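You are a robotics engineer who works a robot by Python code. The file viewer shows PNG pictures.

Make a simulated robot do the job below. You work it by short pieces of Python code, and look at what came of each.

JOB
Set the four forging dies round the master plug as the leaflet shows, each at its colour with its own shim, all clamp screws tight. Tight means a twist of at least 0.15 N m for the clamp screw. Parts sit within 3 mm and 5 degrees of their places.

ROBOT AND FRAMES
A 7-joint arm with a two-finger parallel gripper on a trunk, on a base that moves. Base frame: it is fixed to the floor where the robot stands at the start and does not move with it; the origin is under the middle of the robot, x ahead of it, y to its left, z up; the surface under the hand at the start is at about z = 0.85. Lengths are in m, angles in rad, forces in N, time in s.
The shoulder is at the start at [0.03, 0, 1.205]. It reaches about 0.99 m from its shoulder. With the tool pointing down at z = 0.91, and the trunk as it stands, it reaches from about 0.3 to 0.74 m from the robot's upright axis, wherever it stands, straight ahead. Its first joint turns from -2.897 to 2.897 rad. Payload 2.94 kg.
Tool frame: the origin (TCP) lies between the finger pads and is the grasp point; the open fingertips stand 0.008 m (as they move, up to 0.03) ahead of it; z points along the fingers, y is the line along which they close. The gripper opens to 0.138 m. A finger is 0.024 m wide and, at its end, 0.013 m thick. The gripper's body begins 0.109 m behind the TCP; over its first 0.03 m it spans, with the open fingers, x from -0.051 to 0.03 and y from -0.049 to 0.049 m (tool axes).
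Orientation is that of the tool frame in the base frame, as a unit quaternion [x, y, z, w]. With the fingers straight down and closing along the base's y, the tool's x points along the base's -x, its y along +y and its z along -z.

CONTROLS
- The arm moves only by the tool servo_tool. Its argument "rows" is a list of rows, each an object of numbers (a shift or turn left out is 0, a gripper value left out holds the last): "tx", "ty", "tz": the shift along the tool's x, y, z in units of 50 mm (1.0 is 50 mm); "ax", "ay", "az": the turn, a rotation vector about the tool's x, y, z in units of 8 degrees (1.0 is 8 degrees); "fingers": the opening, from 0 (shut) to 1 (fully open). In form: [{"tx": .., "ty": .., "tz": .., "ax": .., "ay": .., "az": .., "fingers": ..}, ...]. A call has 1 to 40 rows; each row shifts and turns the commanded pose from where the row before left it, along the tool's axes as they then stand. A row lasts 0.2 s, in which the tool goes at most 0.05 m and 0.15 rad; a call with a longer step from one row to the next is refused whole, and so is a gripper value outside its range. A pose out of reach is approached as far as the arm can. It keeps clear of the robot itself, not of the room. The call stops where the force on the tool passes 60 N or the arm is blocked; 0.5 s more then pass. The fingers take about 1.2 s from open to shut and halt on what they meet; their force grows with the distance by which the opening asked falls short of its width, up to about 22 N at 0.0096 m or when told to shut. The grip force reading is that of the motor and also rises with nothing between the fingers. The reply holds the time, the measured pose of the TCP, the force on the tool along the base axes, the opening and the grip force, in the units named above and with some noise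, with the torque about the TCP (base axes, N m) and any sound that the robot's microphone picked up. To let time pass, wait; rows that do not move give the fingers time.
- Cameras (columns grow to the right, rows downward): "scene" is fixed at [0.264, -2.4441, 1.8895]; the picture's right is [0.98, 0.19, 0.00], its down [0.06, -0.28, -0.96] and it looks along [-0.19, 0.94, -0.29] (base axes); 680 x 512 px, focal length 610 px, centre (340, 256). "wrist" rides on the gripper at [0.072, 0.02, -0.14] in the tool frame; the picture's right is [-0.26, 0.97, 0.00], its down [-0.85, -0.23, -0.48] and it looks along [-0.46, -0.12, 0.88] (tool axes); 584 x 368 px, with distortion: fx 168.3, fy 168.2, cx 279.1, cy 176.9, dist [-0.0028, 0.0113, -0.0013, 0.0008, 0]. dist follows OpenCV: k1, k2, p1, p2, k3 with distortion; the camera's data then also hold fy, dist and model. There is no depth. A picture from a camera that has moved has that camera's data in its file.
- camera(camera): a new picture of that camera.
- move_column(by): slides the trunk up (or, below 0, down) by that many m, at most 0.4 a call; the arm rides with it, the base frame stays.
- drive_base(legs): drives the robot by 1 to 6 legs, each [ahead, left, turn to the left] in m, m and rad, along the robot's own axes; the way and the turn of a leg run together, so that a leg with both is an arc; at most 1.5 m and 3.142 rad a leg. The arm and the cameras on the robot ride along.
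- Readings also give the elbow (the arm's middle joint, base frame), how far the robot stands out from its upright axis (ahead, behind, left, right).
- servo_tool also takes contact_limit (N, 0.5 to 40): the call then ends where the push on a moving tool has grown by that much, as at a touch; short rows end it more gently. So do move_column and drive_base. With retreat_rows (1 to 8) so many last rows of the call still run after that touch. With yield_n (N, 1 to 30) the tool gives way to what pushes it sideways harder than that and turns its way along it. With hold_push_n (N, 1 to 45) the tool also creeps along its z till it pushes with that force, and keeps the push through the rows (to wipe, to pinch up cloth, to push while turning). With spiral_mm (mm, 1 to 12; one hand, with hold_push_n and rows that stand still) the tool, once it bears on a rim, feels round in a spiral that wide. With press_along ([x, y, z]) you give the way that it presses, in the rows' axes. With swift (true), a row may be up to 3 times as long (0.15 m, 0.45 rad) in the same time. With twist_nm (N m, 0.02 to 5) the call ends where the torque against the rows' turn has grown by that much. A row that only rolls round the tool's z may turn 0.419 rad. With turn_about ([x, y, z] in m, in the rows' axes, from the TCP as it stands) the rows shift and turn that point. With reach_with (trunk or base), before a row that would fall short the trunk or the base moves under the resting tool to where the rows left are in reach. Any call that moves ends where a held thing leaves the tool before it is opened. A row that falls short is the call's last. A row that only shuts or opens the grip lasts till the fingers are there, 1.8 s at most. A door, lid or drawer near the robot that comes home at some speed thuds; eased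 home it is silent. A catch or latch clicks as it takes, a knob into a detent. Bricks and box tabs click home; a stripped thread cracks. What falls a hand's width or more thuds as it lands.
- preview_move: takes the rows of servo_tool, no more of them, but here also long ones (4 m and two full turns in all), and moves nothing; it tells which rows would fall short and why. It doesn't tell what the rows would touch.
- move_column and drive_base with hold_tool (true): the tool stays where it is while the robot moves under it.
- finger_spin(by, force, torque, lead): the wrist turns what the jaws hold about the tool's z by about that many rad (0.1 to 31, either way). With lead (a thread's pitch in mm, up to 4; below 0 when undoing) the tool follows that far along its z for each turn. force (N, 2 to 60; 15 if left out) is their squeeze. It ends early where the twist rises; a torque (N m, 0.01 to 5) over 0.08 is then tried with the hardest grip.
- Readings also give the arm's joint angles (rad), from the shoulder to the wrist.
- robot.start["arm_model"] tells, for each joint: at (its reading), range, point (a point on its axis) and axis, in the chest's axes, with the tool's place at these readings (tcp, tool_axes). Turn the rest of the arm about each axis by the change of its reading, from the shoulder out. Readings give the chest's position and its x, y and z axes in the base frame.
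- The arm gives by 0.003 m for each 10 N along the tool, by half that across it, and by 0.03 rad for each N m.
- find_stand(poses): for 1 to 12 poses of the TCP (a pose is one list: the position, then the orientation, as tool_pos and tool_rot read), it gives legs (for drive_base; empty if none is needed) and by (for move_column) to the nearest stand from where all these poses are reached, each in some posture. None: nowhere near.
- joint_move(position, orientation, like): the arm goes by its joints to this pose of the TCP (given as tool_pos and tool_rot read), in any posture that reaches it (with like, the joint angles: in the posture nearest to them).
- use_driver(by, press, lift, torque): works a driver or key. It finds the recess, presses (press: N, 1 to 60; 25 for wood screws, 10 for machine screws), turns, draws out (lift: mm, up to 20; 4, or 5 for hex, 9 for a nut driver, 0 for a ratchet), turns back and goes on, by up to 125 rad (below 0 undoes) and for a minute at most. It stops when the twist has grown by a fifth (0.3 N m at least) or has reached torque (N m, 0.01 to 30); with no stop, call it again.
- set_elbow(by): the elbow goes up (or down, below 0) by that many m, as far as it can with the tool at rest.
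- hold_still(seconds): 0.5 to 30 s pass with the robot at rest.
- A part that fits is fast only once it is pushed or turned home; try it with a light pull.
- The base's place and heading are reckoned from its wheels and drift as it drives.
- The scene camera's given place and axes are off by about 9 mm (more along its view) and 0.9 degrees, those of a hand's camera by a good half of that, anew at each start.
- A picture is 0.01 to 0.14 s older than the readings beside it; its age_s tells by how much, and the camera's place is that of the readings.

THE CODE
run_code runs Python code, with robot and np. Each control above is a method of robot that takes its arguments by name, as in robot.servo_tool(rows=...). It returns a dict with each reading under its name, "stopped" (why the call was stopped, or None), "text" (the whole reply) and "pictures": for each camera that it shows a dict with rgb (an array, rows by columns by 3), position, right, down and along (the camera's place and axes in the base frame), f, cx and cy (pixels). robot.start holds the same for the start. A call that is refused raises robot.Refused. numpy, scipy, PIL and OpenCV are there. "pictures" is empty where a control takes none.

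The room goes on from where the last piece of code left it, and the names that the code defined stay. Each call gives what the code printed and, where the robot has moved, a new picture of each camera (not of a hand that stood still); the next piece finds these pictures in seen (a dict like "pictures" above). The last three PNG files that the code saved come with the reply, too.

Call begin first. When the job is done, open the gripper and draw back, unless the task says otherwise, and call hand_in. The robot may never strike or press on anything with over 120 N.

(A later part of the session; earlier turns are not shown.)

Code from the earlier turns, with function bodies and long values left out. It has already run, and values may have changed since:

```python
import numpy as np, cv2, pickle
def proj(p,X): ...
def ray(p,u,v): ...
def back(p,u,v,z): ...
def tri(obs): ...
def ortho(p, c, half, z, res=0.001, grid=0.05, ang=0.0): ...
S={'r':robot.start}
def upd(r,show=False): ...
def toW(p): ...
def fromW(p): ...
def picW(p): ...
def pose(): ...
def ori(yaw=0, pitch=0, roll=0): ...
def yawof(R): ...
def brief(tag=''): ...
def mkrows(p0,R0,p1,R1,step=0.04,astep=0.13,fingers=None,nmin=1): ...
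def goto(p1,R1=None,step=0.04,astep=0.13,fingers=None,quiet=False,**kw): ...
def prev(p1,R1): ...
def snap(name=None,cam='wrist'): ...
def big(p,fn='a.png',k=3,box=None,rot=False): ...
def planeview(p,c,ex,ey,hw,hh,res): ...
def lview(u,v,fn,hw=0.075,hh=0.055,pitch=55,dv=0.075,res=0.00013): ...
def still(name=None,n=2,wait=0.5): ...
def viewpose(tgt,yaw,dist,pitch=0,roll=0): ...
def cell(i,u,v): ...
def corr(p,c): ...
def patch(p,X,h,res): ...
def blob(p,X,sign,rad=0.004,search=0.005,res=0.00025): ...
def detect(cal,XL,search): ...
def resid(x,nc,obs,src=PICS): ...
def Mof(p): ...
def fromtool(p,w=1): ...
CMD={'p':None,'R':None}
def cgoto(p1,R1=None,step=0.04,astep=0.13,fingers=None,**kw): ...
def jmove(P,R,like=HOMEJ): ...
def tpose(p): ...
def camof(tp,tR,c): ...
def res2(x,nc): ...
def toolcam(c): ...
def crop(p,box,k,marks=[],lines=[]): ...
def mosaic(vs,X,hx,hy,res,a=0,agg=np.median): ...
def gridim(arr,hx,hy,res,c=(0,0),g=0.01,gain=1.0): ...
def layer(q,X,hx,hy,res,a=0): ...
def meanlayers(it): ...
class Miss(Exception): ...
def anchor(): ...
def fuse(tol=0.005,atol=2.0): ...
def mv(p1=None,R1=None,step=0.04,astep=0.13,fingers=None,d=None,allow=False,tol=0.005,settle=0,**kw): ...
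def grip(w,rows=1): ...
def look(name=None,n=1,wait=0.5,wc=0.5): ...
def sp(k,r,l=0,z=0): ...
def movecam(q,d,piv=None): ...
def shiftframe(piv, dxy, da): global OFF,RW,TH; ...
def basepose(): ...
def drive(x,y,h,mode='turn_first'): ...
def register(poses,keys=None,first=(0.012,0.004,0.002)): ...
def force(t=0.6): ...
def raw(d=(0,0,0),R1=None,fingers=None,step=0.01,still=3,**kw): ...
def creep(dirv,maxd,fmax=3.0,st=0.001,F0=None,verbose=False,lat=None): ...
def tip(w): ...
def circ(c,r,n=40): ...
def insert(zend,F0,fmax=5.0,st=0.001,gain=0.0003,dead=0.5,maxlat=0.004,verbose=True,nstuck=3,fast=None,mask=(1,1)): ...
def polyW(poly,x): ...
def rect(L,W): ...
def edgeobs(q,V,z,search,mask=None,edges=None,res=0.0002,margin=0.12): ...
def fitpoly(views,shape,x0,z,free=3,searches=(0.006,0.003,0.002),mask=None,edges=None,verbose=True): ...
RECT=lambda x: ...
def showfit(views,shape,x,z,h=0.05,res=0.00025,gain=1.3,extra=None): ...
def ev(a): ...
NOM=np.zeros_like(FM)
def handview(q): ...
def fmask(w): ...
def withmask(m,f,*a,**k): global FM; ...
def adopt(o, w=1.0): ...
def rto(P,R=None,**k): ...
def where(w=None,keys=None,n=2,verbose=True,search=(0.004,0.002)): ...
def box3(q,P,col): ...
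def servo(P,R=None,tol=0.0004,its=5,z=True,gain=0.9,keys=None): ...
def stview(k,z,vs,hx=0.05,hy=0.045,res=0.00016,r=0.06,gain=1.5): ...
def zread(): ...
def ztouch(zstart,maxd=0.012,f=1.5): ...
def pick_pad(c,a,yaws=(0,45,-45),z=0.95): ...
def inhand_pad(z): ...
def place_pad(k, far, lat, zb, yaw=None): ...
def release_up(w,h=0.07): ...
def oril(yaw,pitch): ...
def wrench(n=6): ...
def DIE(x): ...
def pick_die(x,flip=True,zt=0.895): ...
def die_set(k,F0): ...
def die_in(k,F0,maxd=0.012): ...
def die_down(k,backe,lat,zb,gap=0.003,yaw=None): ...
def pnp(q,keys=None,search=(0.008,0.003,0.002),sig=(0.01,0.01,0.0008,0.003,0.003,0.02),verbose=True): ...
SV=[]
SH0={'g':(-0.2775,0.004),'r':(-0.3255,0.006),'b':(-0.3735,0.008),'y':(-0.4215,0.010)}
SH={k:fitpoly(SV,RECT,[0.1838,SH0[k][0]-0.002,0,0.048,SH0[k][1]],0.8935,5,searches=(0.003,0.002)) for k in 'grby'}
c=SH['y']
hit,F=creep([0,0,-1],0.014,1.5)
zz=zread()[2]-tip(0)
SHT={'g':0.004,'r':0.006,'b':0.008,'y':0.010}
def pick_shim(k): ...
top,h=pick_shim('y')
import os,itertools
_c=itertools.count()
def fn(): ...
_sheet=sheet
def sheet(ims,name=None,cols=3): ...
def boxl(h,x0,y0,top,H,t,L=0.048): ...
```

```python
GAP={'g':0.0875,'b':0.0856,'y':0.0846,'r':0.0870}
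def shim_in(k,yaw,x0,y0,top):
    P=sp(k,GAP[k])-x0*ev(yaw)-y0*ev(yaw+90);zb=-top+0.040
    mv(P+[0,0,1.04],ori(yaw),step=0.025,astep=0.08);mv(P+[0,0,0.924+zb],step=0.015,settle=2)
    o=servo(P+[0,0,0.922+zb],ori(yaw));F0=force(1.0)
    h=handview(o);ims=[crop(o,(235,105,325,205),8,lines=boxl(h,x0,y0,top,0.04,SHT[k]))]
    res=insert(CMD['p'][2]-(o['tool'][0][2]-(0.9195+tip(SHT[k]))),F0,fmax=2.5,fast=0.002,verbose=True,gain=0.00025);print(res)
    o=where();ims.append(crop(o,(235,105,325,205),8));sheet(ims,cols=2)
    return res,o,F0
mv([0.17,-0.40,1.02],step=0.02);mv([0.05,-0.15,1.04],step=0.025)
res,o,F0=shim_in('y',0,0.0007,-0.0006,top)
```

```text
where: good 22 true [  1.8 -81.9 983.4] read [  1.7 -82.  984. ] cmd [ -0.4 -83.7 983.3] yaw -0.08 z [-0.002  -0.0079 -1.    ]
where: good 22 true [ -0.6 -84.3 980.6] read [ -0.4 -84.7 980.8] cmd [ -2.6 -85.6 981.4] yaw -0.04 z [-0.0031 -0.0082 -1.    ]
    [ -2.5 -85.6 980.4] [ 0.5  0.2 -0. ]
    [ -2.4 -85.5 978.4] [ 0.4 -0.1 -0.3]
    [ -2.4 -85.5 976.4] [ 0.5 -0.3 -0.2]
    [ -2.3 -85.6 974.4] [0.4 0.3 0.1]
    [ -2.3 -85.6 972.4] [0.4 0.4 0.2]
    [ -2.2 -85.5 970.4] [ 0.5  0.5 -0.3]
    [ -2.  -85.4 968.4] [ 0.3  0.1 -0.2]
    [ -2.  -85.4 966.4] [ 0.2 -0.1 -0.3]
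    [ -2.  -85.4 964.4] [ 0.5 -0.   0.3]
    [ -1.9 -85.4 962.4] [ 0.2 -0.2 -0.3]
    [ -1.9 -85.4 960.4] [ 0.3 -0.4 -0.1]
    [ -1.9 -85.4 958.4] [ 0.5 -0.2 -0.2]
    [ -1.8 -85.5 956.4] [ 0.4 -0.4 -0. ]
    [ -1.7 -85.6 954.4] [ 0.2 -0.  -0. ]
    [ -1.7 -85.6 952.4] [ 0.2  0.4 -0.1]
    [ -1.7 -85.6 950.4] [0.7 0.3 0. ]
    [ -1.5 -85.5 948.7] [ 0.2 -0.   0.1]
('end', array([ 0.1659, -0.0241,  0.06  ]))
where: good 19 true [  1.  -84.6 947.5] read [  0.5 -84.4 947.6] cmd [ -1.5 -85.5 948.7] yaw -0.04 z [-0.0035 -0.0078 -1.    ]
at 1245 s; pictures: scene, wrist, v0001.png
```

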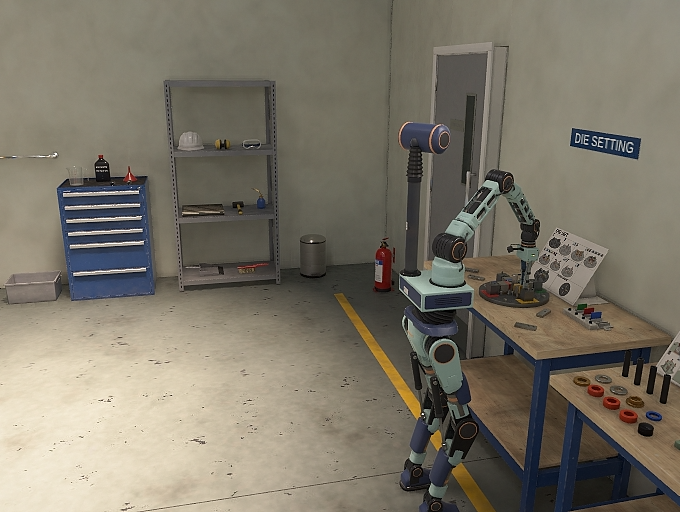

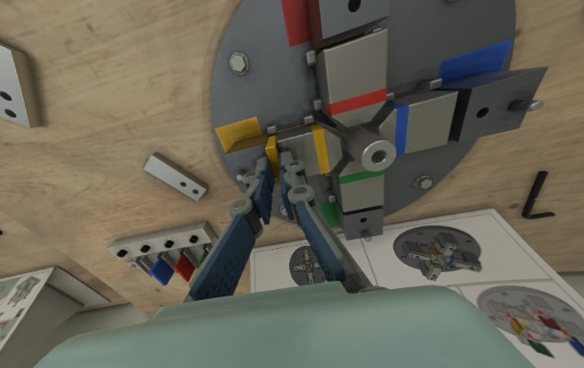

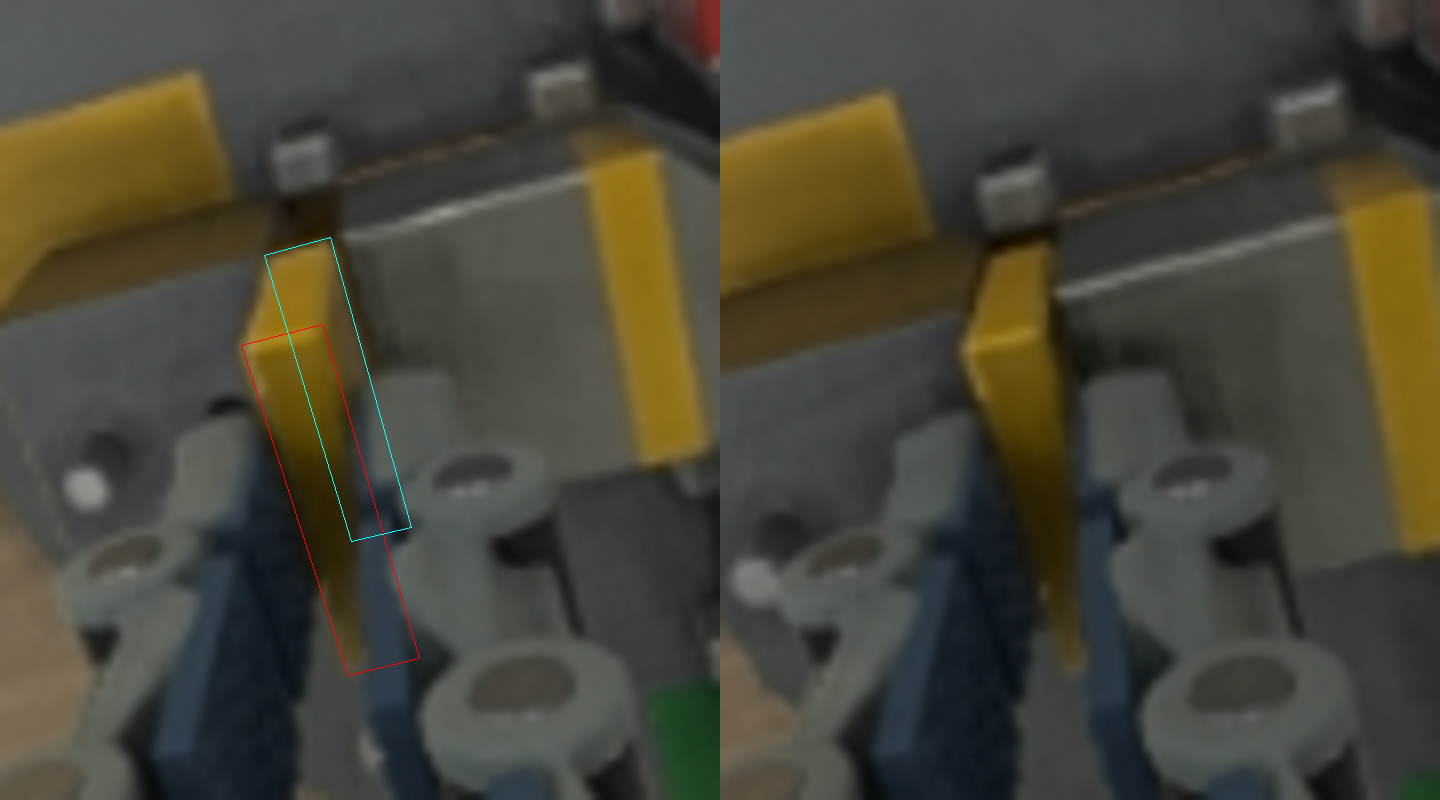

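```python
def shim_finish(k,yaw,x0,y0,F0):
    P=sp(k,GAP[k])-x0*ev(yaw)-y0*ev(yaw+90);e=ev(yaw)
    for i in range(4):
        o=where();d=(P-o['tool'][0])@e
        if abs(d)<0.0004:break
        F=raw(e*d*0.9)-F0;print(F)
    hit,F=creep([0,0,-1],0.003,1.2,st=0.0007,F0=F0);print(hit,F);where()
    if hit:raw([0,0,0.001])
    r=grip(SHT[k]+0.004,3);print([l for l in r['text'].split('\n') if 'sound' in l or 'hear' in l])
    raw([0,0,0.002]);anchor();mv(d=[0,0,0.03],step=0.01);mv(d=[0,0,0.03],fingers=1,settle=4)
    vs=[where()]
    mv(sp(k,0.085,0,1.02),ori(yaw+(60 if yaw<=0 else -60)));vs.append(where())
    sheet(stview(k,0.9175,vs,hx=0.03,r=0.085,res=0.00012),cols=2)
shim_finish('y',0,0.0007,-0.0006,F0)
```

```text
where: good 19 true [  1.  -84.6 947.5] read [  0.5 -84.4 947.6] cmd [ -1.5 -85.5 948.7] yaw -0.05 z [-0.0036 -0.0078 -1.    ]
[ 0.2031 -0.1085  0.33  ]
where: good 19 true [ -0.3 -84.5 948.1] read [ -1.4 -84.1 948.3] cmd [ -3.  -85.5 948.7] yaw -0.04 z [-0.0042 -0.0074 -1.    ]
True [0.08   0.0282 1.25  ]
where: good 19 true [ -0.6 -84.7 946.1] read [ -1.3 -84.7 946.7] cmd [ -3.  -85.5 945.9] yaw -0.06 z [-0.0036 -0.0079 -1.    ]
[]
where: good 32 true [  -0.9  -84.8 1007.7] read [  -0.8  -85.3 1007.6] cmd [  -0.5  -84.6 1007.9] yaw -0.08 z [ 0.0019 -0.0055 -1.    ]
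where: good 31 true [  -1.2  -85.2 1019.5] read [  -2.3  -85.4 1019.7] cmd [  -0.4  -84.9 1020.2] yaw 59.98 z [-0.0035  0.0026 -1.    ]
at 1260 s; pictures: scene, wrist, v0002.png
```

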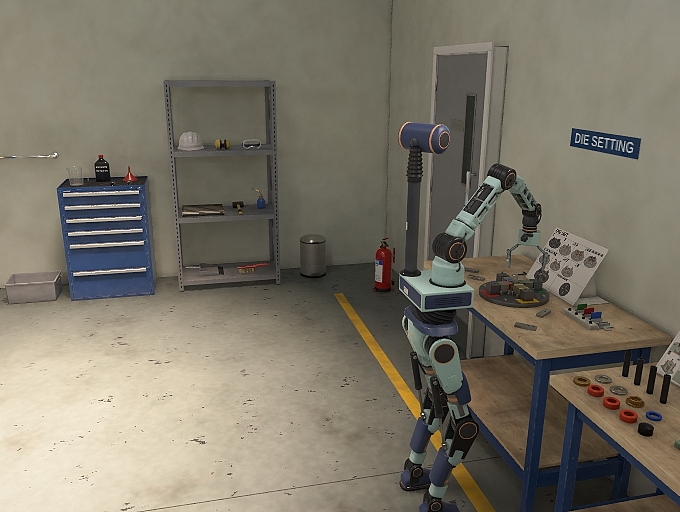

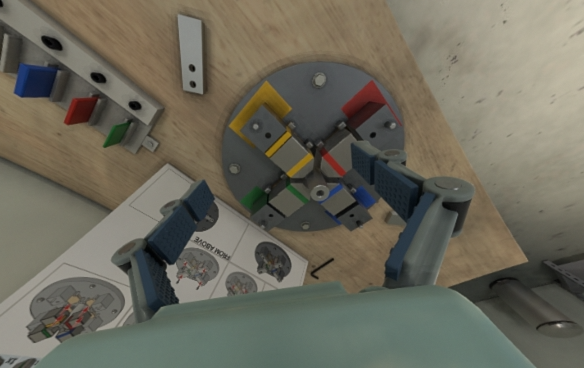

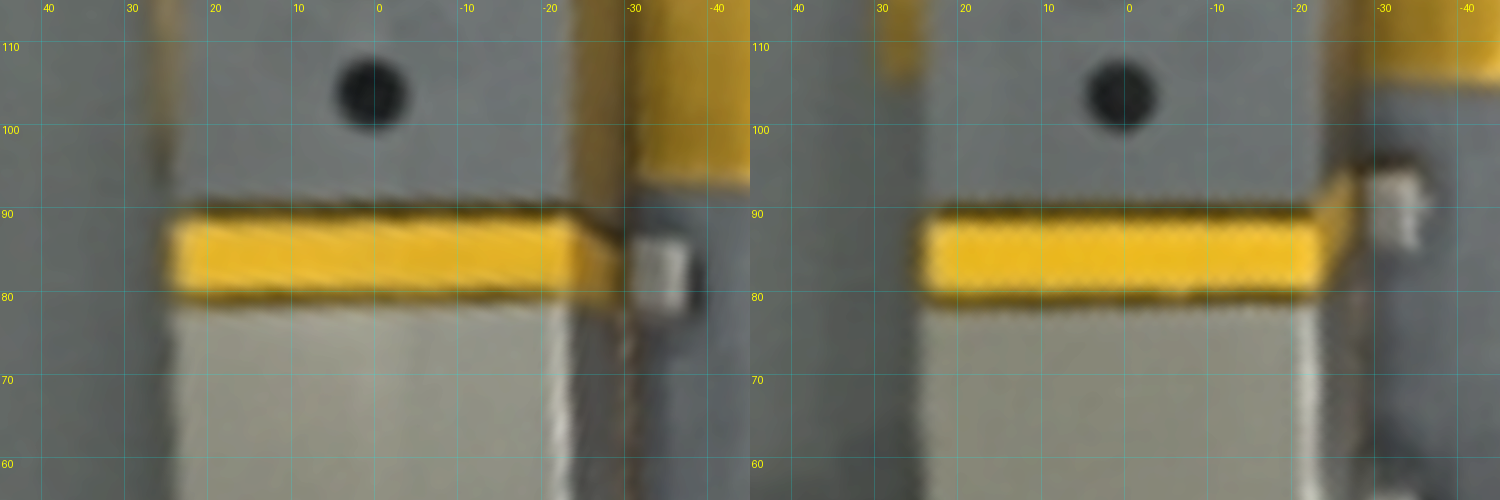

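```python
def shim_in(k,yaw,x0,y0,top):
    P=sp(k,GAP[k])-x0*ev(yaw)-y0*ev(yaw+90);zb=-top+0.040
    mv(P+[0,0,1.04],ori(yaw),step=0.025,astep=0.08);mv(P+[0,0,0.924+zb],step=0.015,settle=2)
    o=servo(P+[0,0,0.922+zb],ori(yaw));F0=force(2.0)
    h=handview(o);ims=[crop(o,(235,105,325,205),8,lines=boxl(h,x0,y0,top,0.04,SHT[k]))]
    res=insert(CMD['p'][2]-(o['tool'][0][2]-(0.9205+tip(SHT[k]))),F0,fmax=2.5,fast=0.002,verbose=False,gain=0.00025,dead=0.8);print(res)
    o=where();ims.append(crop(o,(235,105,325,205),8));sheet(ims,cols=2)
    return res,o,F0
mv([0.08,-0.25,1.03],ori(0));mv([0.18,-0.37,1.0],ori(0))
top,h=pick_shim('b')
mv([0.17,-0.36,1.02],step=0.02);mv([0.05,-0.15,1.05],step=0.025)
res,o,F0=shim_in('b',0,0.0007,-0.0006,top)
```

```text
t=1272 pos [ 0.1845 -0.3753  0.9118] z [ 0.002  0.002 -1.   ] yaw=-0.1 F [ 0.5  0.9 -0.3] M [-0.02 -0.02 -0.01] op 0.0079 gf 21.5 stop None
[0.2263 0.3794 0.28  ] [ 0.184  -0.3752  0.9105]
  lift [-0.365   0.1639 -0.89  ]
  lift [ 0.0629  0.5244 -1.06  ]
  lift [ 0.1771 -0.1626 -0.83  ]
where: good 24 true [ -0.6  86.3 981.8] read [ -1.   86.6 981.2] cmd [ -0.6  86.3 981.4] yaw 0.19 z [-0.0001  0.0001 -1.    ]
where: good 24 true [ -1.6  85.5 978.8] read [ -1.3  85.9 978.9] cmd [ -0.8  86.2 979.3] yaw 0.18 z [-0.0006 -0.0002 -1.    ]
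where: good 23 true [ -0.4  86.3 978.5] read [ -1.4  87.1 979.3] cmd [  0.1  86.8 979.3] yaw -0.33 z [-0.0002 -0.     -1.    ]
where: good 22 true [ -1.5  85.6 978.8] read [ -2.3  85.3 978.9] cmd [ -0.2  86.7 979.3] yaw 0.18 z [-0.0007 -0.0006 -1.    ]
where: good 24 true [ -0.5  86.8 978.9] read [  0.2  87.6 979.2] cmd [  0.5  87.3 979.3] yaw 0.17 z [-0.0007  0.0003 -1.    ]
('end', array([-0.0226, -0.2553, -0.05  ]))
where: good 19 true [ -0.2  85.7 949.9] read [ -0.6  86.4 950.1] cmd [  0.5  86.7 949.1] yaw 0.16 z [ 0.0005 -0.0002 -1.    ]
at 1313 s; pictures: scene, wrist, v0004.png
```

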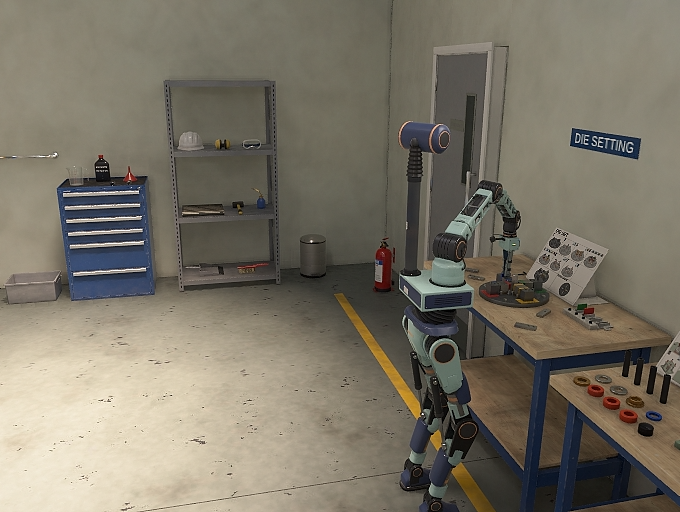

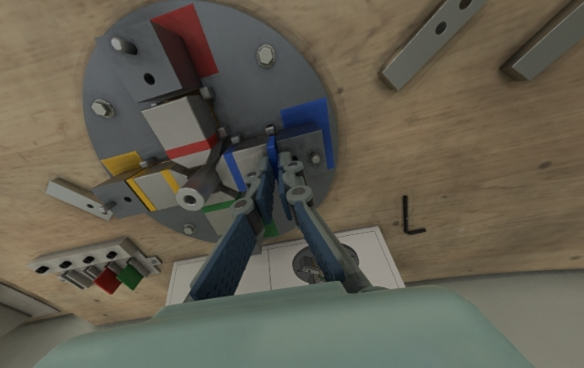

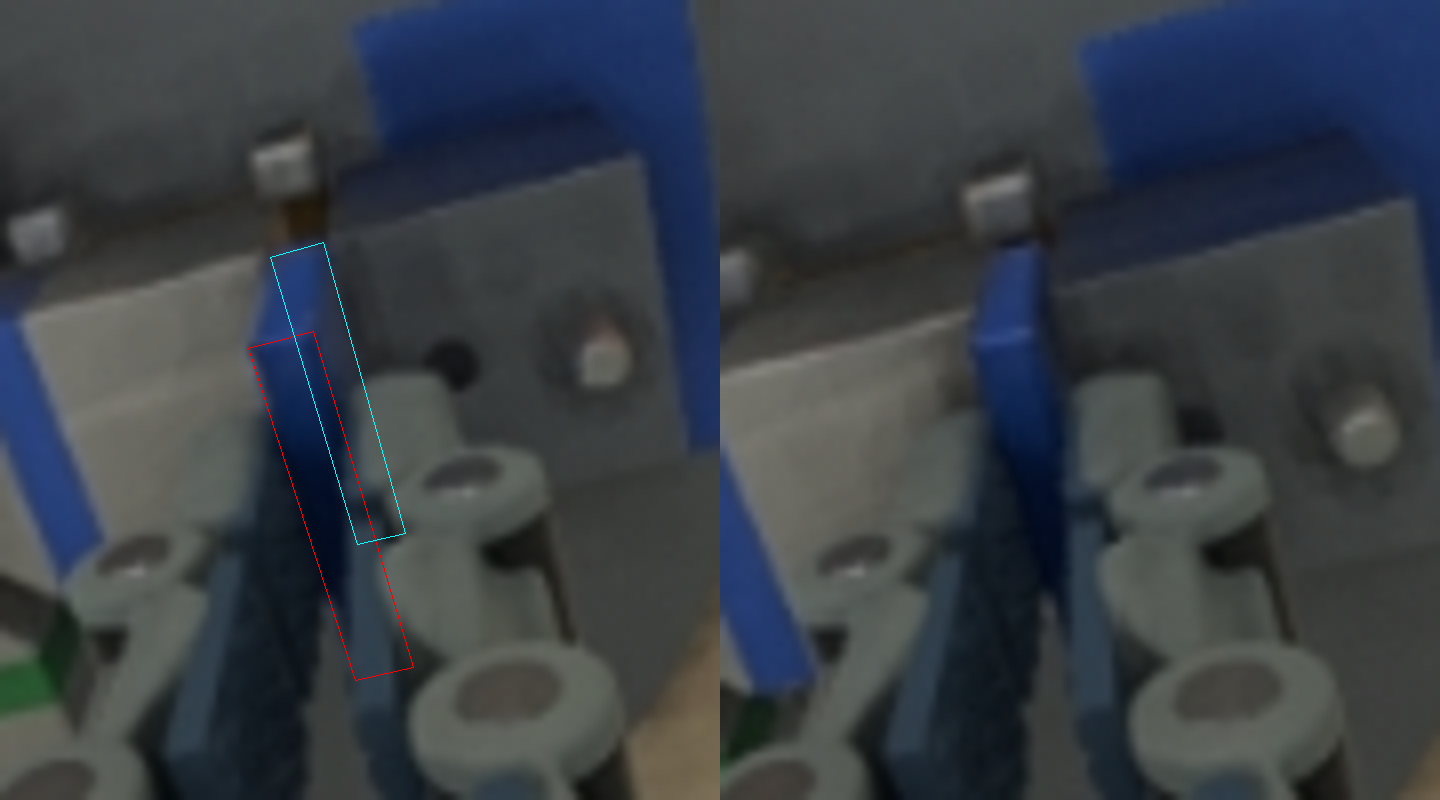

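```python
def shim_finish(k,yaw,x0,y0,F0):
    P=sp(k,GAP[k])-x0*ev(yaw)-y0*ev(yaw+90);e=ev(yaw)
    for i in range(4):
        o=where();d=(P-o['tool'][0])@e
        if abs(d)<0.0005:break
        F=raw(e*d*0.8)-F0;print(F)
    hit,F=creep([0,0,-1],0.005,1.0,st=0.0007,F0=F0);print(hit,F);o=where()
    assert o['tool'][0][2]<0.9488
    if hit:raw([0,0,0.001])
    r=grip(SHT[k]+0.004,3)
    raw([0,0,0.002]);anchor();mv(d=[0,0,0.03],step=0.01);mv(d=[0,0,0.03],fingers=1,settle=4)
    vs=[where()]
    mv(sp(k,0.085,0,1.02),ori(yaw+(60 if yaw<=0 else -60)));vs.append(where())
    sheet(stview(k,0.9175,vs,hx=0.03,r=0.085,res=0.00012),cols=2)
shim_finish('b',0,0.0007,-0.0006,F0)
mv([0.0,-0.05,1.05],ori(20));mv([0.08,-0.25,1.03],ori(0));mv([0.18,-0.325,1.0],ori(0))
top,h=pick_shim('r')
mv([0.17,-0.32,1.02],step=0.02);mv([0.0,-0.15,1.05],ori(45),step=0.025,astep=0.08)
res,o,F0=shim_in('r',90,0.0007,-0.0006,top)
```

```text
where: good 19 true [ -0.2  85.7 949.9] read [ -0.6  86.4 950.1] cmd [  0.5  86.7 949.1] yaw 0.16 z [ 0.0003 -0.0001 -1.    ]
[-0.0058  0.0804 -0.24  ]
where: good 20 true [ -1.   86.  949.3] read [ -1.7  86.5 948.7] cmd [  0.1  86.7 949.1] yaw 0.17 z [-0.0009 -0.0005 -1.    ]
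True [-0.5717  0.2187  2.94  ]
where: good 20 true [ -1.7  86.4 945.5] read [ -1.3  87.3 945.5] cmd [  0.1  86.7 944.2] yaw 0.18 z [ 0.0015 -0.0013 -1.    ]
where: good 35 true [  -2.2   86.3 1006.6] read [  -3.2   86.8 1007. ] cmd [  -2.2   87.2 1007. ] yaw -0.08 z [ 0.0051  0.0022 -1.    ]
where: good 31 true [  -0.6   84.2 1019.2] read [  -0.9   83.9 1019.6] cmd [  -0.2   84.6 1020. ] yaw 59.78 z [ 0.004  -0.0018 -1.    ]
 t=1344 pos [ 0.1845 -0.325   0.9107] z [-0.003 -0.003 -1.   ] yaw=-0.1 F [ 0.1 -0.8  0.2] M [ 0.   -0.01  0.01] op 0.0058 gf 21.6 stop None
[ 0.012  -0.1832 -0.09  ] [ 0.1843 -0.3247  0.9116]
  lift [-0.1045 -0.1717 -0.81  ]
  lift [-0.0793 -0.0729 -0.93  ]
  lift [ 0.2513  0.2233 -0.88  ]
where: good 25 true [-87.2  -0.9 982.8] read [-88.4  -0.6 983.4] cmd [-87.7  -0.6 982.7] yaw 90.09 z [ 0.0041  0.0067 -1.    ]
where: good 24 true [-87.3  -0.8 980.5] read [-88.1  -1.  980.6] cmd [-88.   -0.4 980.7] yaw 90.10 z [ 0.0049  0.0061 -1.    ]
('end', array([0.0471, 0.3989, 0.49  ]))
where: good 19 true [-87.7  -1.8 948.4] read [-88.2  -1.5 948.3] cmd [-88.   -0.4 948.8] yaw 90.14 z [ 0.0052  0.0064 -1.    ]
at 1381 s; pictures: scene, wrist, v0005.png, v0007.png
```

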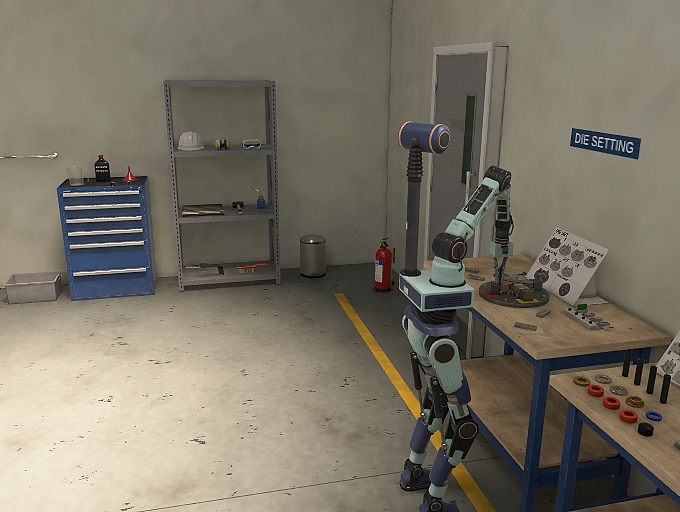

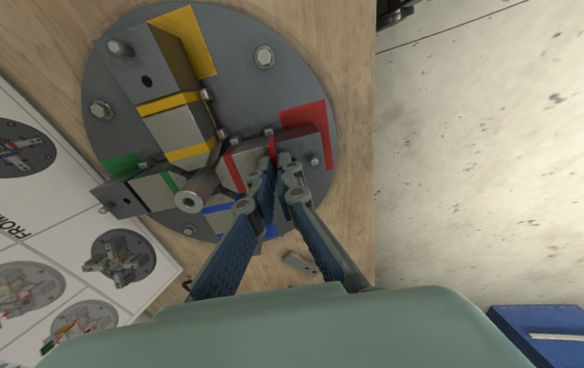

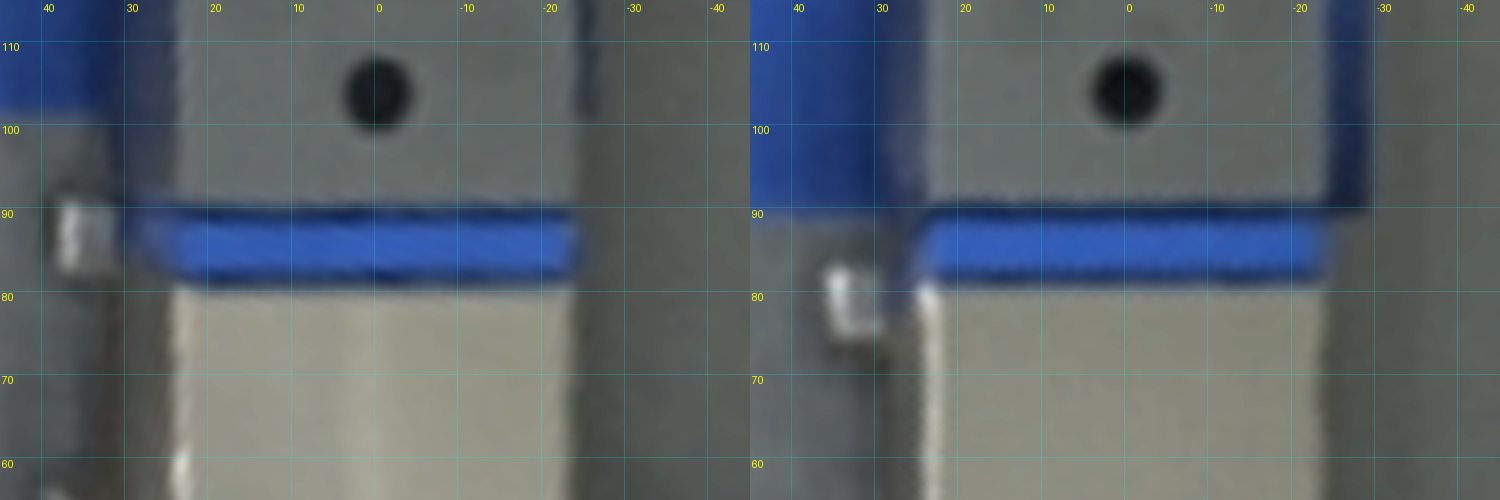

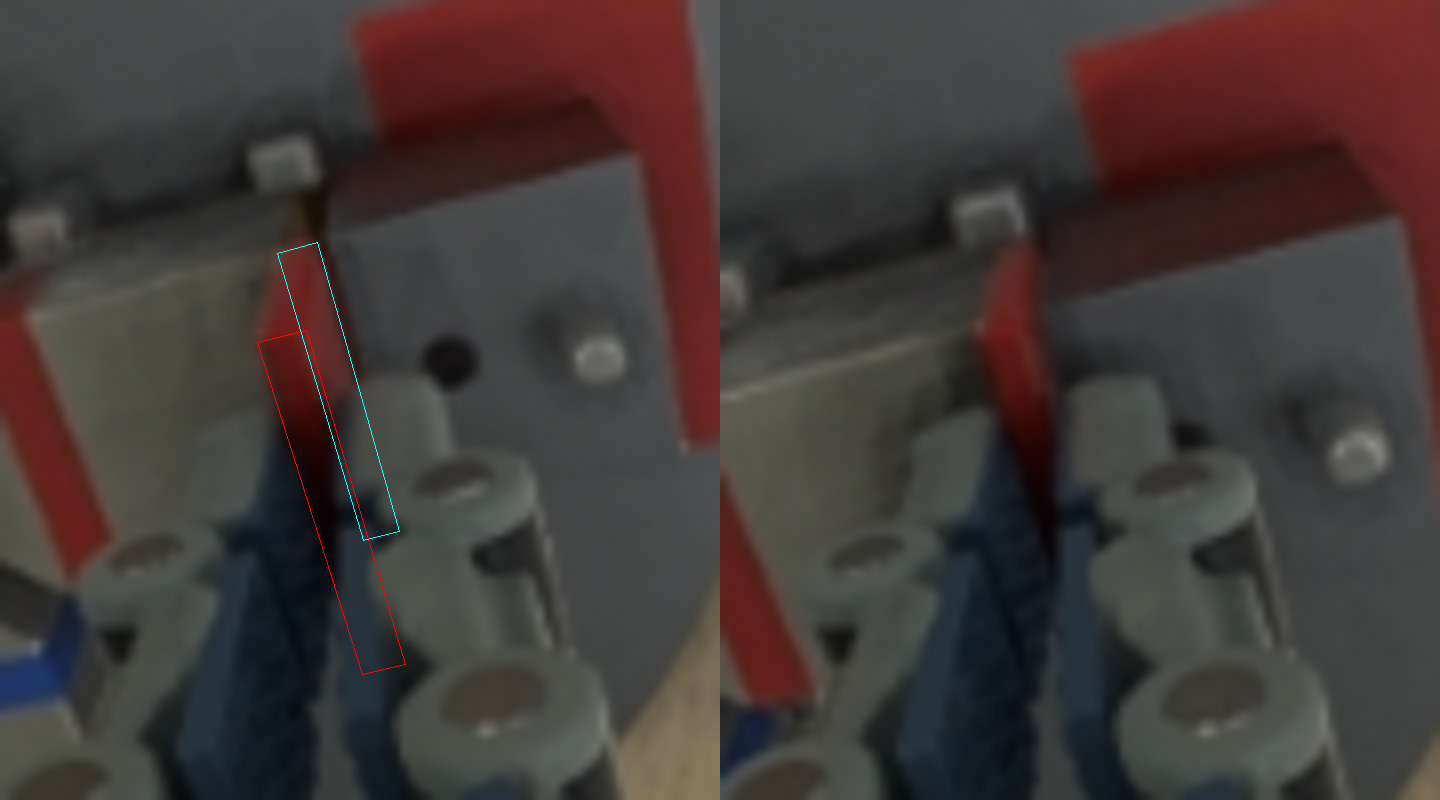

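```python
shim_finish('r',90,0.0003,-0.0006,F0)
mv([0.0,-0.1,1.05],ori(20));mv([0.08,-0.27,1.03],ori(0));mv([0.14,-0.278,1.0],ori(0),fingers=0.018/0.1384,settle=4)
SH['g'][:2]=[0.1836,-0.2755]
top,h=pick_shim('g')
mv([0.15,-0.28,1.02],step=0.02);mv([0.05,-0.15,1.05],ori(45),step=0.025,astep=0.08)
res,o,F0=shim_in('g',90,0.0005,-0.0006,top)
```

```text
where: good 19 true [-87.7  -1.8 948.4] read [-88.2  -1.5 948.3] cmd [-88.   -0.4 948.8] yaw 90.12 z [ 0.0051  0.0064 -1.    ]
[0.2501 0.2904 0.2   ]
where: good 21 true [-87.4  -0.2 948.5] read [-88.6   0.1 947.3] cmd [-88.    0.7 948.8] yaw 90.06 z [ 0.0054  0.0056 -1.    ]
True [-0.0696 -0.1219  1.45  ]
where: good 21 true [-87.5  -0.1 945.5] read [-86.6   0.  945.7] cmd [-88.    0.7 945.3] yaw 90.13 z [ 0.0053  0.0066 -1.    ]
where: good 35 true [ -87.6   -1.  1007.7] read [ -87.6   -0.9 1007.3] cmd [ -86.7   -0.2 1008.3] yaw 90.08 z [ 0.0067  0.0023 -1.    ]
where: good 34 true [ -85.    -0.1 1020.3] read [ -85.8    0.3 1020.1] cmd [ -84.8    0.1 1020.2] yaw 29.97 z [-0.0042 -0.0026 -1.    ]
 t=1409 pos [ 0.1834 -0.274   0.9112] z [-0.003 -0.003 -1.   ] yaw=0.1 F [ 0.3 -0.  -0.2] M [-0.03  0.    0.  ] op 0.004 gf 19.8 stop None
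[-0.2094 -0.321   0.03  ] [ 0.1837 -0.2746  0.9116]
  lift [-0.3633  0.3295 -0.44  ]
  lift [ 0.0876  0.1133 -0.08  ]
  lift [-0.0271  0.013  -0.54  ]
where: good 23 true [ 86.5   1.4 982.1] read [ 87.5   1.4 982.2] cmd [ 87.1  -0.2 982.4] yaw 89.90 z [ 0.005   0.0036 -1.    ]
where: good 23 true [ 87.1  -0.7 980.6] read [ 86.6  -1.3 980.5] cmd [ 87.4  -2.  981. ] yaw 89.90 z [ 0.0051  0.0033 -1.    ]
('end', array([ 0.6495, -0.0564,  0.1   ]))
where: good 18 true [ 86.9  -2.1 949.3] read [ 87.8  -2.4 949.3] cmd [ 87.4  -2.  948.6] yaw 89.92 z [ 0.0047  0.0027 -1.    ]
at 1445 s; pictures: scene, wrist, v0008.png, v0010.png
```

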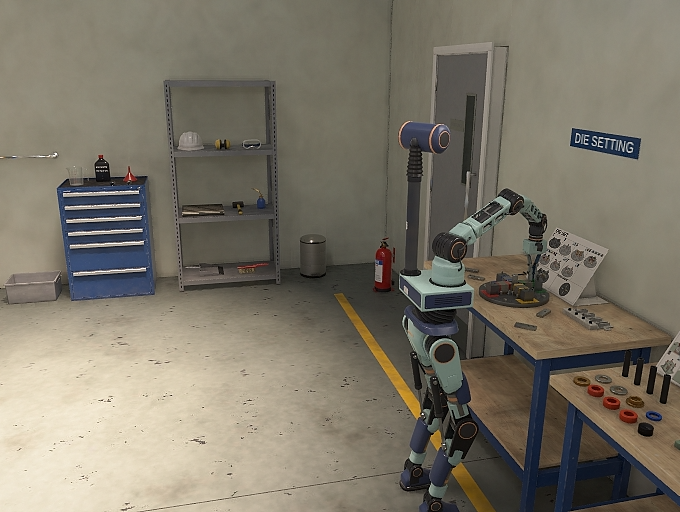

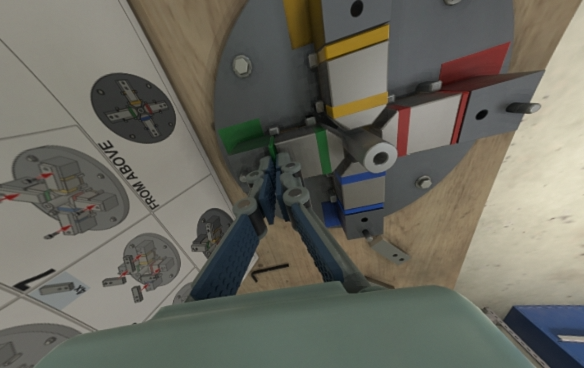

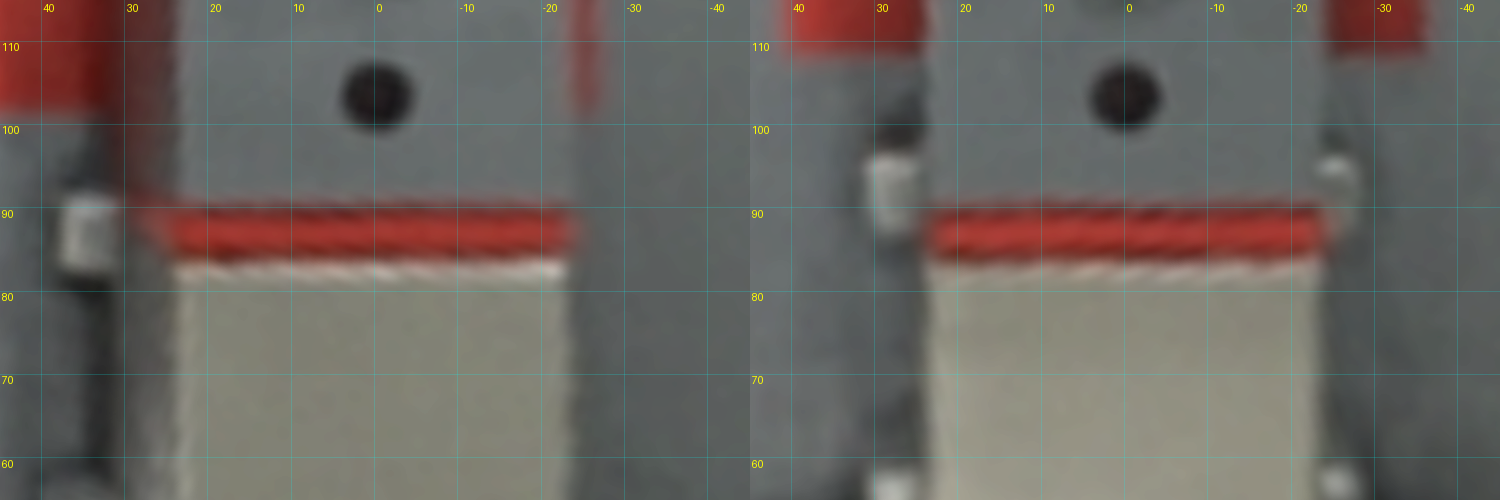

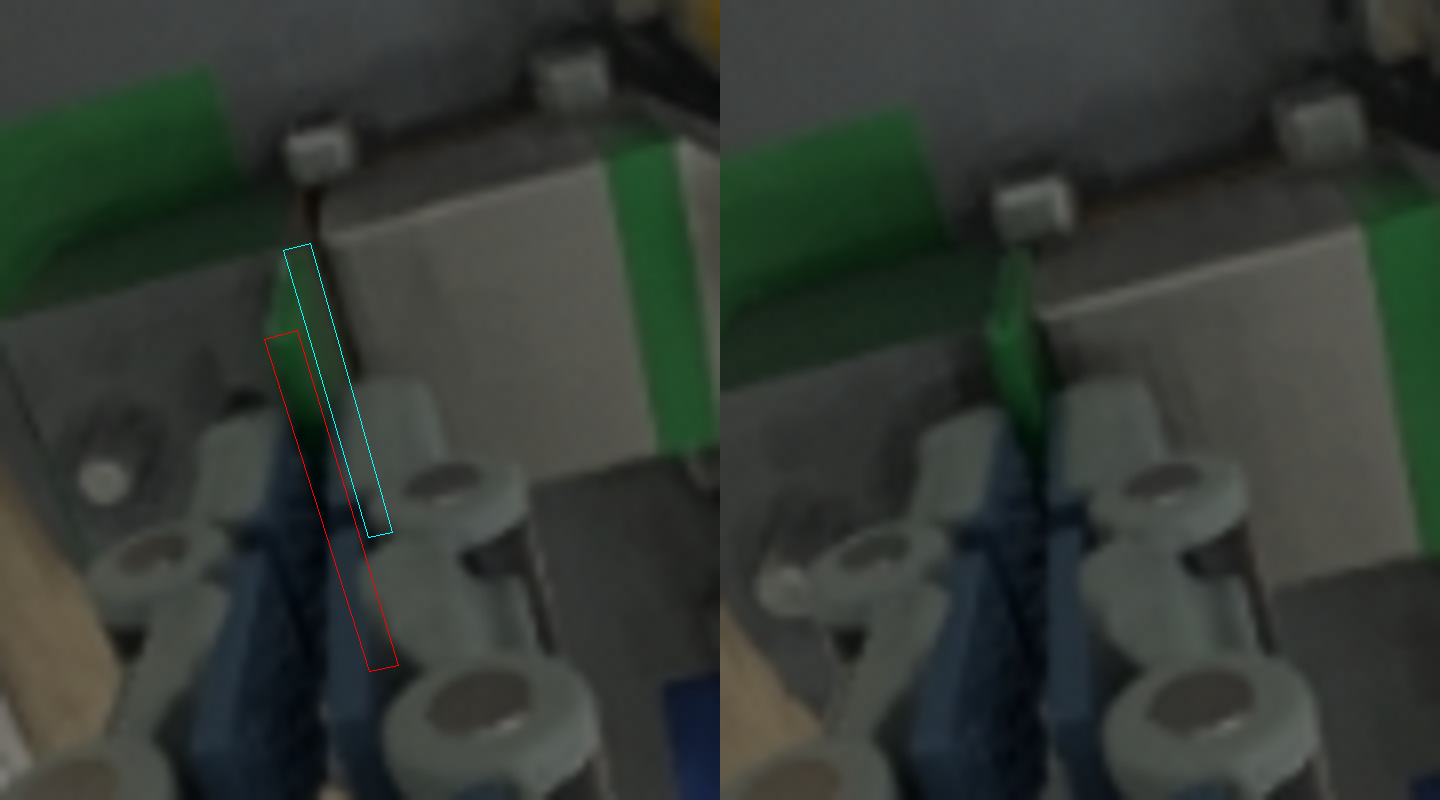

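```python
shim_finish('g',90,0.0005,-0.0006,F0)
mv([0.02,-0.12,1.04],ori(30));CV=[]
for P,y in [([0.01,-0.25,0.94],33),([0.01,-0.25,0.94],90),([0.01,-0.25,0.94],-30)]:
    mv(P,ori(y));CV.append(look(n=2))
for z in(0.858,0.860,0.862):
    xc=fitpoly(CV,RECT,[0.01,-0.249,np.radians(33),0.088,0.028],z,5,searches=(0.005,0.003,0.002))
def holes(vs,x,z,rs=(0.0325,0.011)):
    out=[]
    for r in rs:
        X=np.r_[x[:2],z]+r*ev(np.degrees(x[2]))
        for it in range(2):
            o=[]
            for q in vs:
                b=blob(q,X,-1,0.0042,0.004,0.0003)
                if b is not None:o.append((q,*proj(q,b)))
            X,e=tri(o) if len(o)>1 else (b,0)
        out.append(X);d=X-np.r_[x[:2],0];print('hole',X,'along %.1f lat %.1f'%(1000*d@ev(np.degrees(x[2])),1000*d@ev(np.degrees(x[2])+90)),e)
    return out
xc=fitpoly(CV,RECT,xc,0.860,5,searches=(0.002,));H=holes(CV,xc,0.860)
sheet(showfit(CV,RECT,xc,0.860,h=0.05,res=0.00017))
```

```text
where: good 19 true [ 86.9  -2.1 949.3] read [ 87.8  -2.4 949.3] cmd [ 87.4  -2.  948.6] yaw 89.91 z [ 0.0049  0.0025 -1.    ]
[ 0.3021  0.1213 -0.34  ]
where: good 19 true [ 86.5   0.1 948. ] read [ 86.2   0.1 948.2] cmd [ 87.4  -0.6 948.6] yaw 89.94 z [ 0.0051  0.0021 -1.    ]
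[ 0.1223 -0.0919 -0.39  ]
where: good 19 true [ 86.5   0.1 948.1] read [ 86.2   0.1 948.2] cmd [ 87.4  -1.1 948.6] yaw 89.94 z [ 0.0052  0.0021 -1.    ]
[ 0.484  -0.0546 -0.17  ]
where: good 20 true [ 86.6  -0.9 948.8] read [ 87.1  -1.  948.7] cmd [ 87.4  -1.6 948.6] yaw 89.91 z [ 0.0046  0.0018 -1.    ]
True [0.4495 0.4055 2.86  ]
where: good 19 true [ 86.7  -0.7 944.8] read [ 87.3  -0.5 944.7] cmd [ 87.4  -1.6 943.7] yaw 89.90 z [ 0.0044  0.0008 -1.    ]
where: good 30 true [  86.1   -2.4 1007.5] read [  86.4   -2.1 1007.1] cmd [  87.    -1.5 1006.8] yaw 89.91 z [ 0.0035  0.0075 -1.    ]
where: good 30 true [  84.2    0.1 1020.2] read [  84.3    0.7 1019.8] cmd [  85.     0.4 1020. ] yaw 30.10 z [ 0.0042  0.002  -1.    ]
fit [   9.8 -248.8] ang 33.3 [88.9 30.5] n [33  9 33  9] med 0.44
fit [   9.4 -249.2] ang 33.4 [88.1 29.9] n [33  9 33  9] med 0.20
fit [   8.8 -249.2] ang 33.3 [87.3 29.7] n [33  9 33  9] med 0.15
fit [   9.4 -249.2] ang 33.4 [88.1 29.9] n [33  9 33  9] med 0.20
hole [ 0.0363 -0.2312  0.8618] along 32.4 lat 0.2 [array([-0.2, -0.3]), array([0.1, 0.2]), array([0.2, 0.1])]
hole [ 0.019  -0.2427  0.8612] along 11.6 lat 0.1 [array([-0.2, -0.2]), array([0.1, 0.1]), array([0.2, 0.1])]
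at 1477 s; pictures: scene, wrist, v0011.png, v0012.png
```

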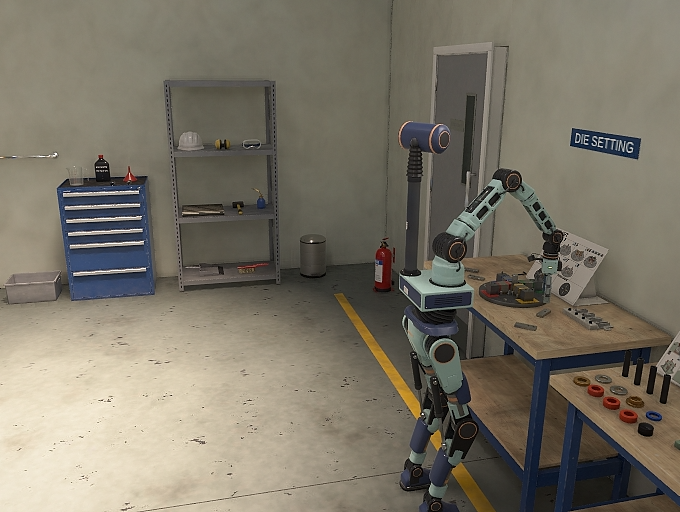

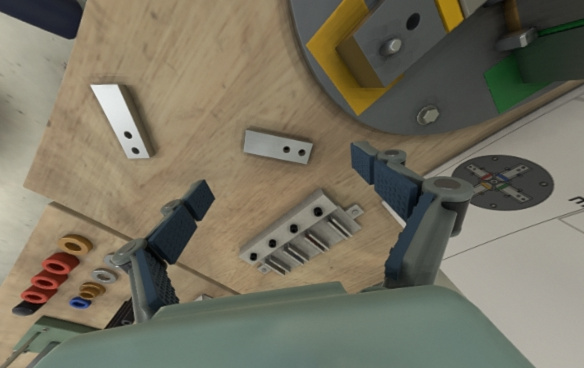

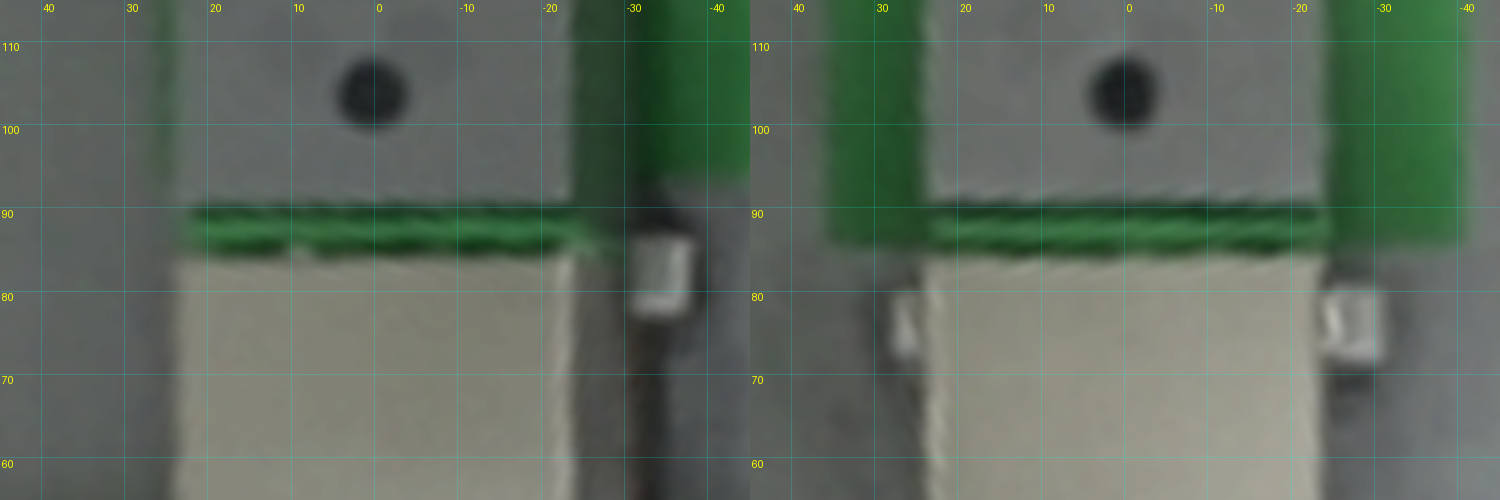

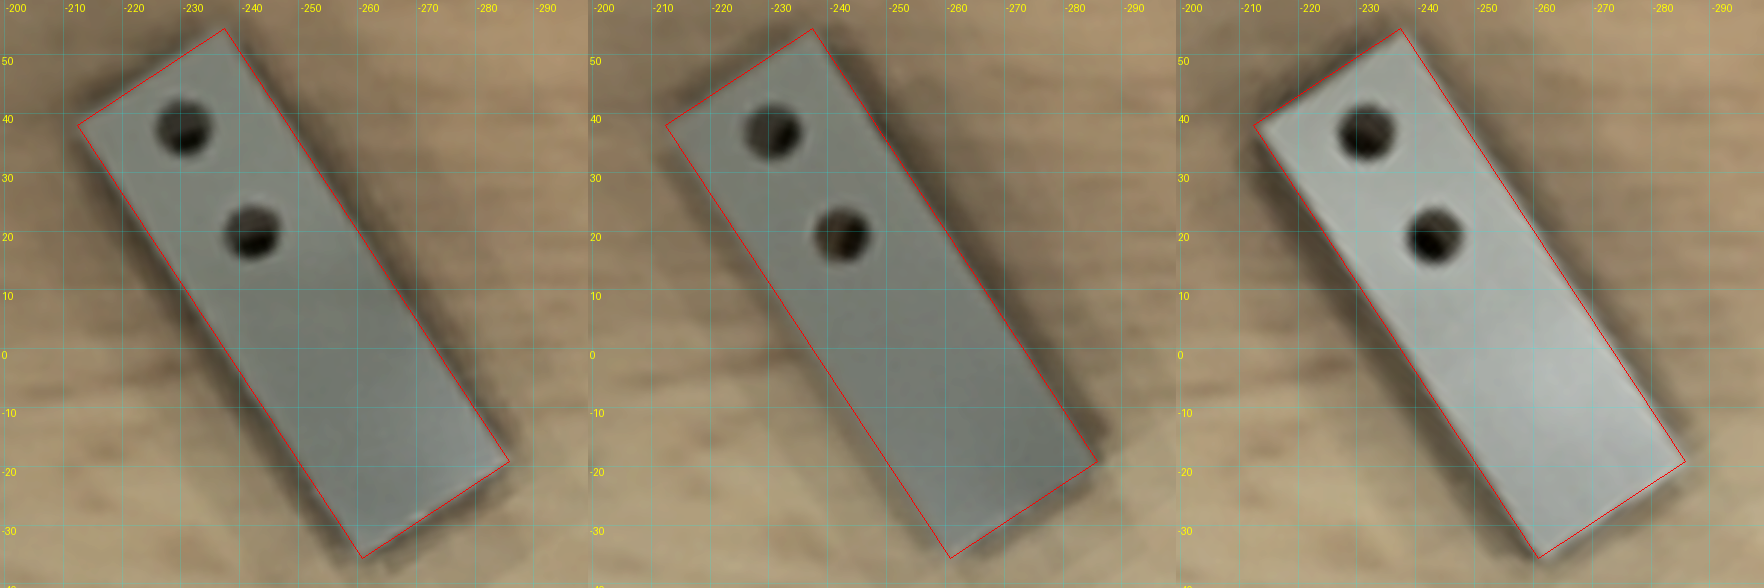

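```python
def inhand_clamp(z,show=True):
    h=handview(look(n=3));xh=fitpoly([h],RECT,[0,-0.0006,0,0.0875,0.0295],z,5,mask=NOM,searches=(0.003,0.002))
    Hs=[withmask(NOM,blob,h,np.array([xh[0]+r,xh[1],z]),-1,0.0045,0.003,0.0002) for r in(0.0324,0.0114)]
    print('holes in hand',[None if a is None else np.round(a*1000,1) for a in Hs])
    if show:sheet(showfit([h],RECT,xh,z,h=0.05,res=0.00014,extra=[(circ(a,0.0046)[:,:2],'yellow') for a in Hs if a is not None]),cols=1)
    return xh,Hs
def pick_clamp(x):
    a=np.degrees(x[2]);P=np.r_[x[:2],0]
    mv(P+[0,0,0.92],ori(a),fingers=0.046/0.1384,settle=3)
    hit,F=ztouch(0.885);z0=zread()[2];print('table',hit,F,CMD['p'],z0)
    assert hit and CMD['p'][2]<0.883
    F0=raw([0,0,0.003+F[2]*0.0003]);grip(0.034);grip(0.0,3);brief();print(force()-F0);zg=zread()[2];print('zgrip',zg)
    assert abs(S['r']['opening']-0.030)<0.002
    anchor();mv(d=[0,0,0.02],step=0.008);mv(d=[0,0,0.06],step=0.02,settle=1)
    return zg
xc=fitpoly(CV,RECT,xc,0.862,5,searches=(0.002,))
zg=pick_clamp(xc);xh,Hs=inhand_clamp(0.862-zg)
```

```text
fit [   8.8 -249.2] ang 33.3 [87.3 29.7] n [33  9 33  9] med 0.14
table True [-0.1427 -0.2976  2.65  ] [ 0.0093 -0.2494  0.8781] 0.8803593720315512
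 t=1492 pos [ 0.0095 -0.2493  0.8826] z [-0.004 -0.002 -1.   ] yaw=33.6 F [0.8 0.3 0.8] M [-0.    0.02  0.03] op 0.0301 gf 21.7 stop None
[-0.8409  0.004   0.3   ]
zgrip 0.882274578544998
fit [ 0.6 -0.9] ang -1.4 [86.8 28.7] n [10  3 10  3] med 0.21
holes in hand [array([ 33.7,  -0.5, -20.3]), array([ 13.3,  -0.7, -20.3])]
at 1495 s; pictures: scene, wrist, v0013.png
```

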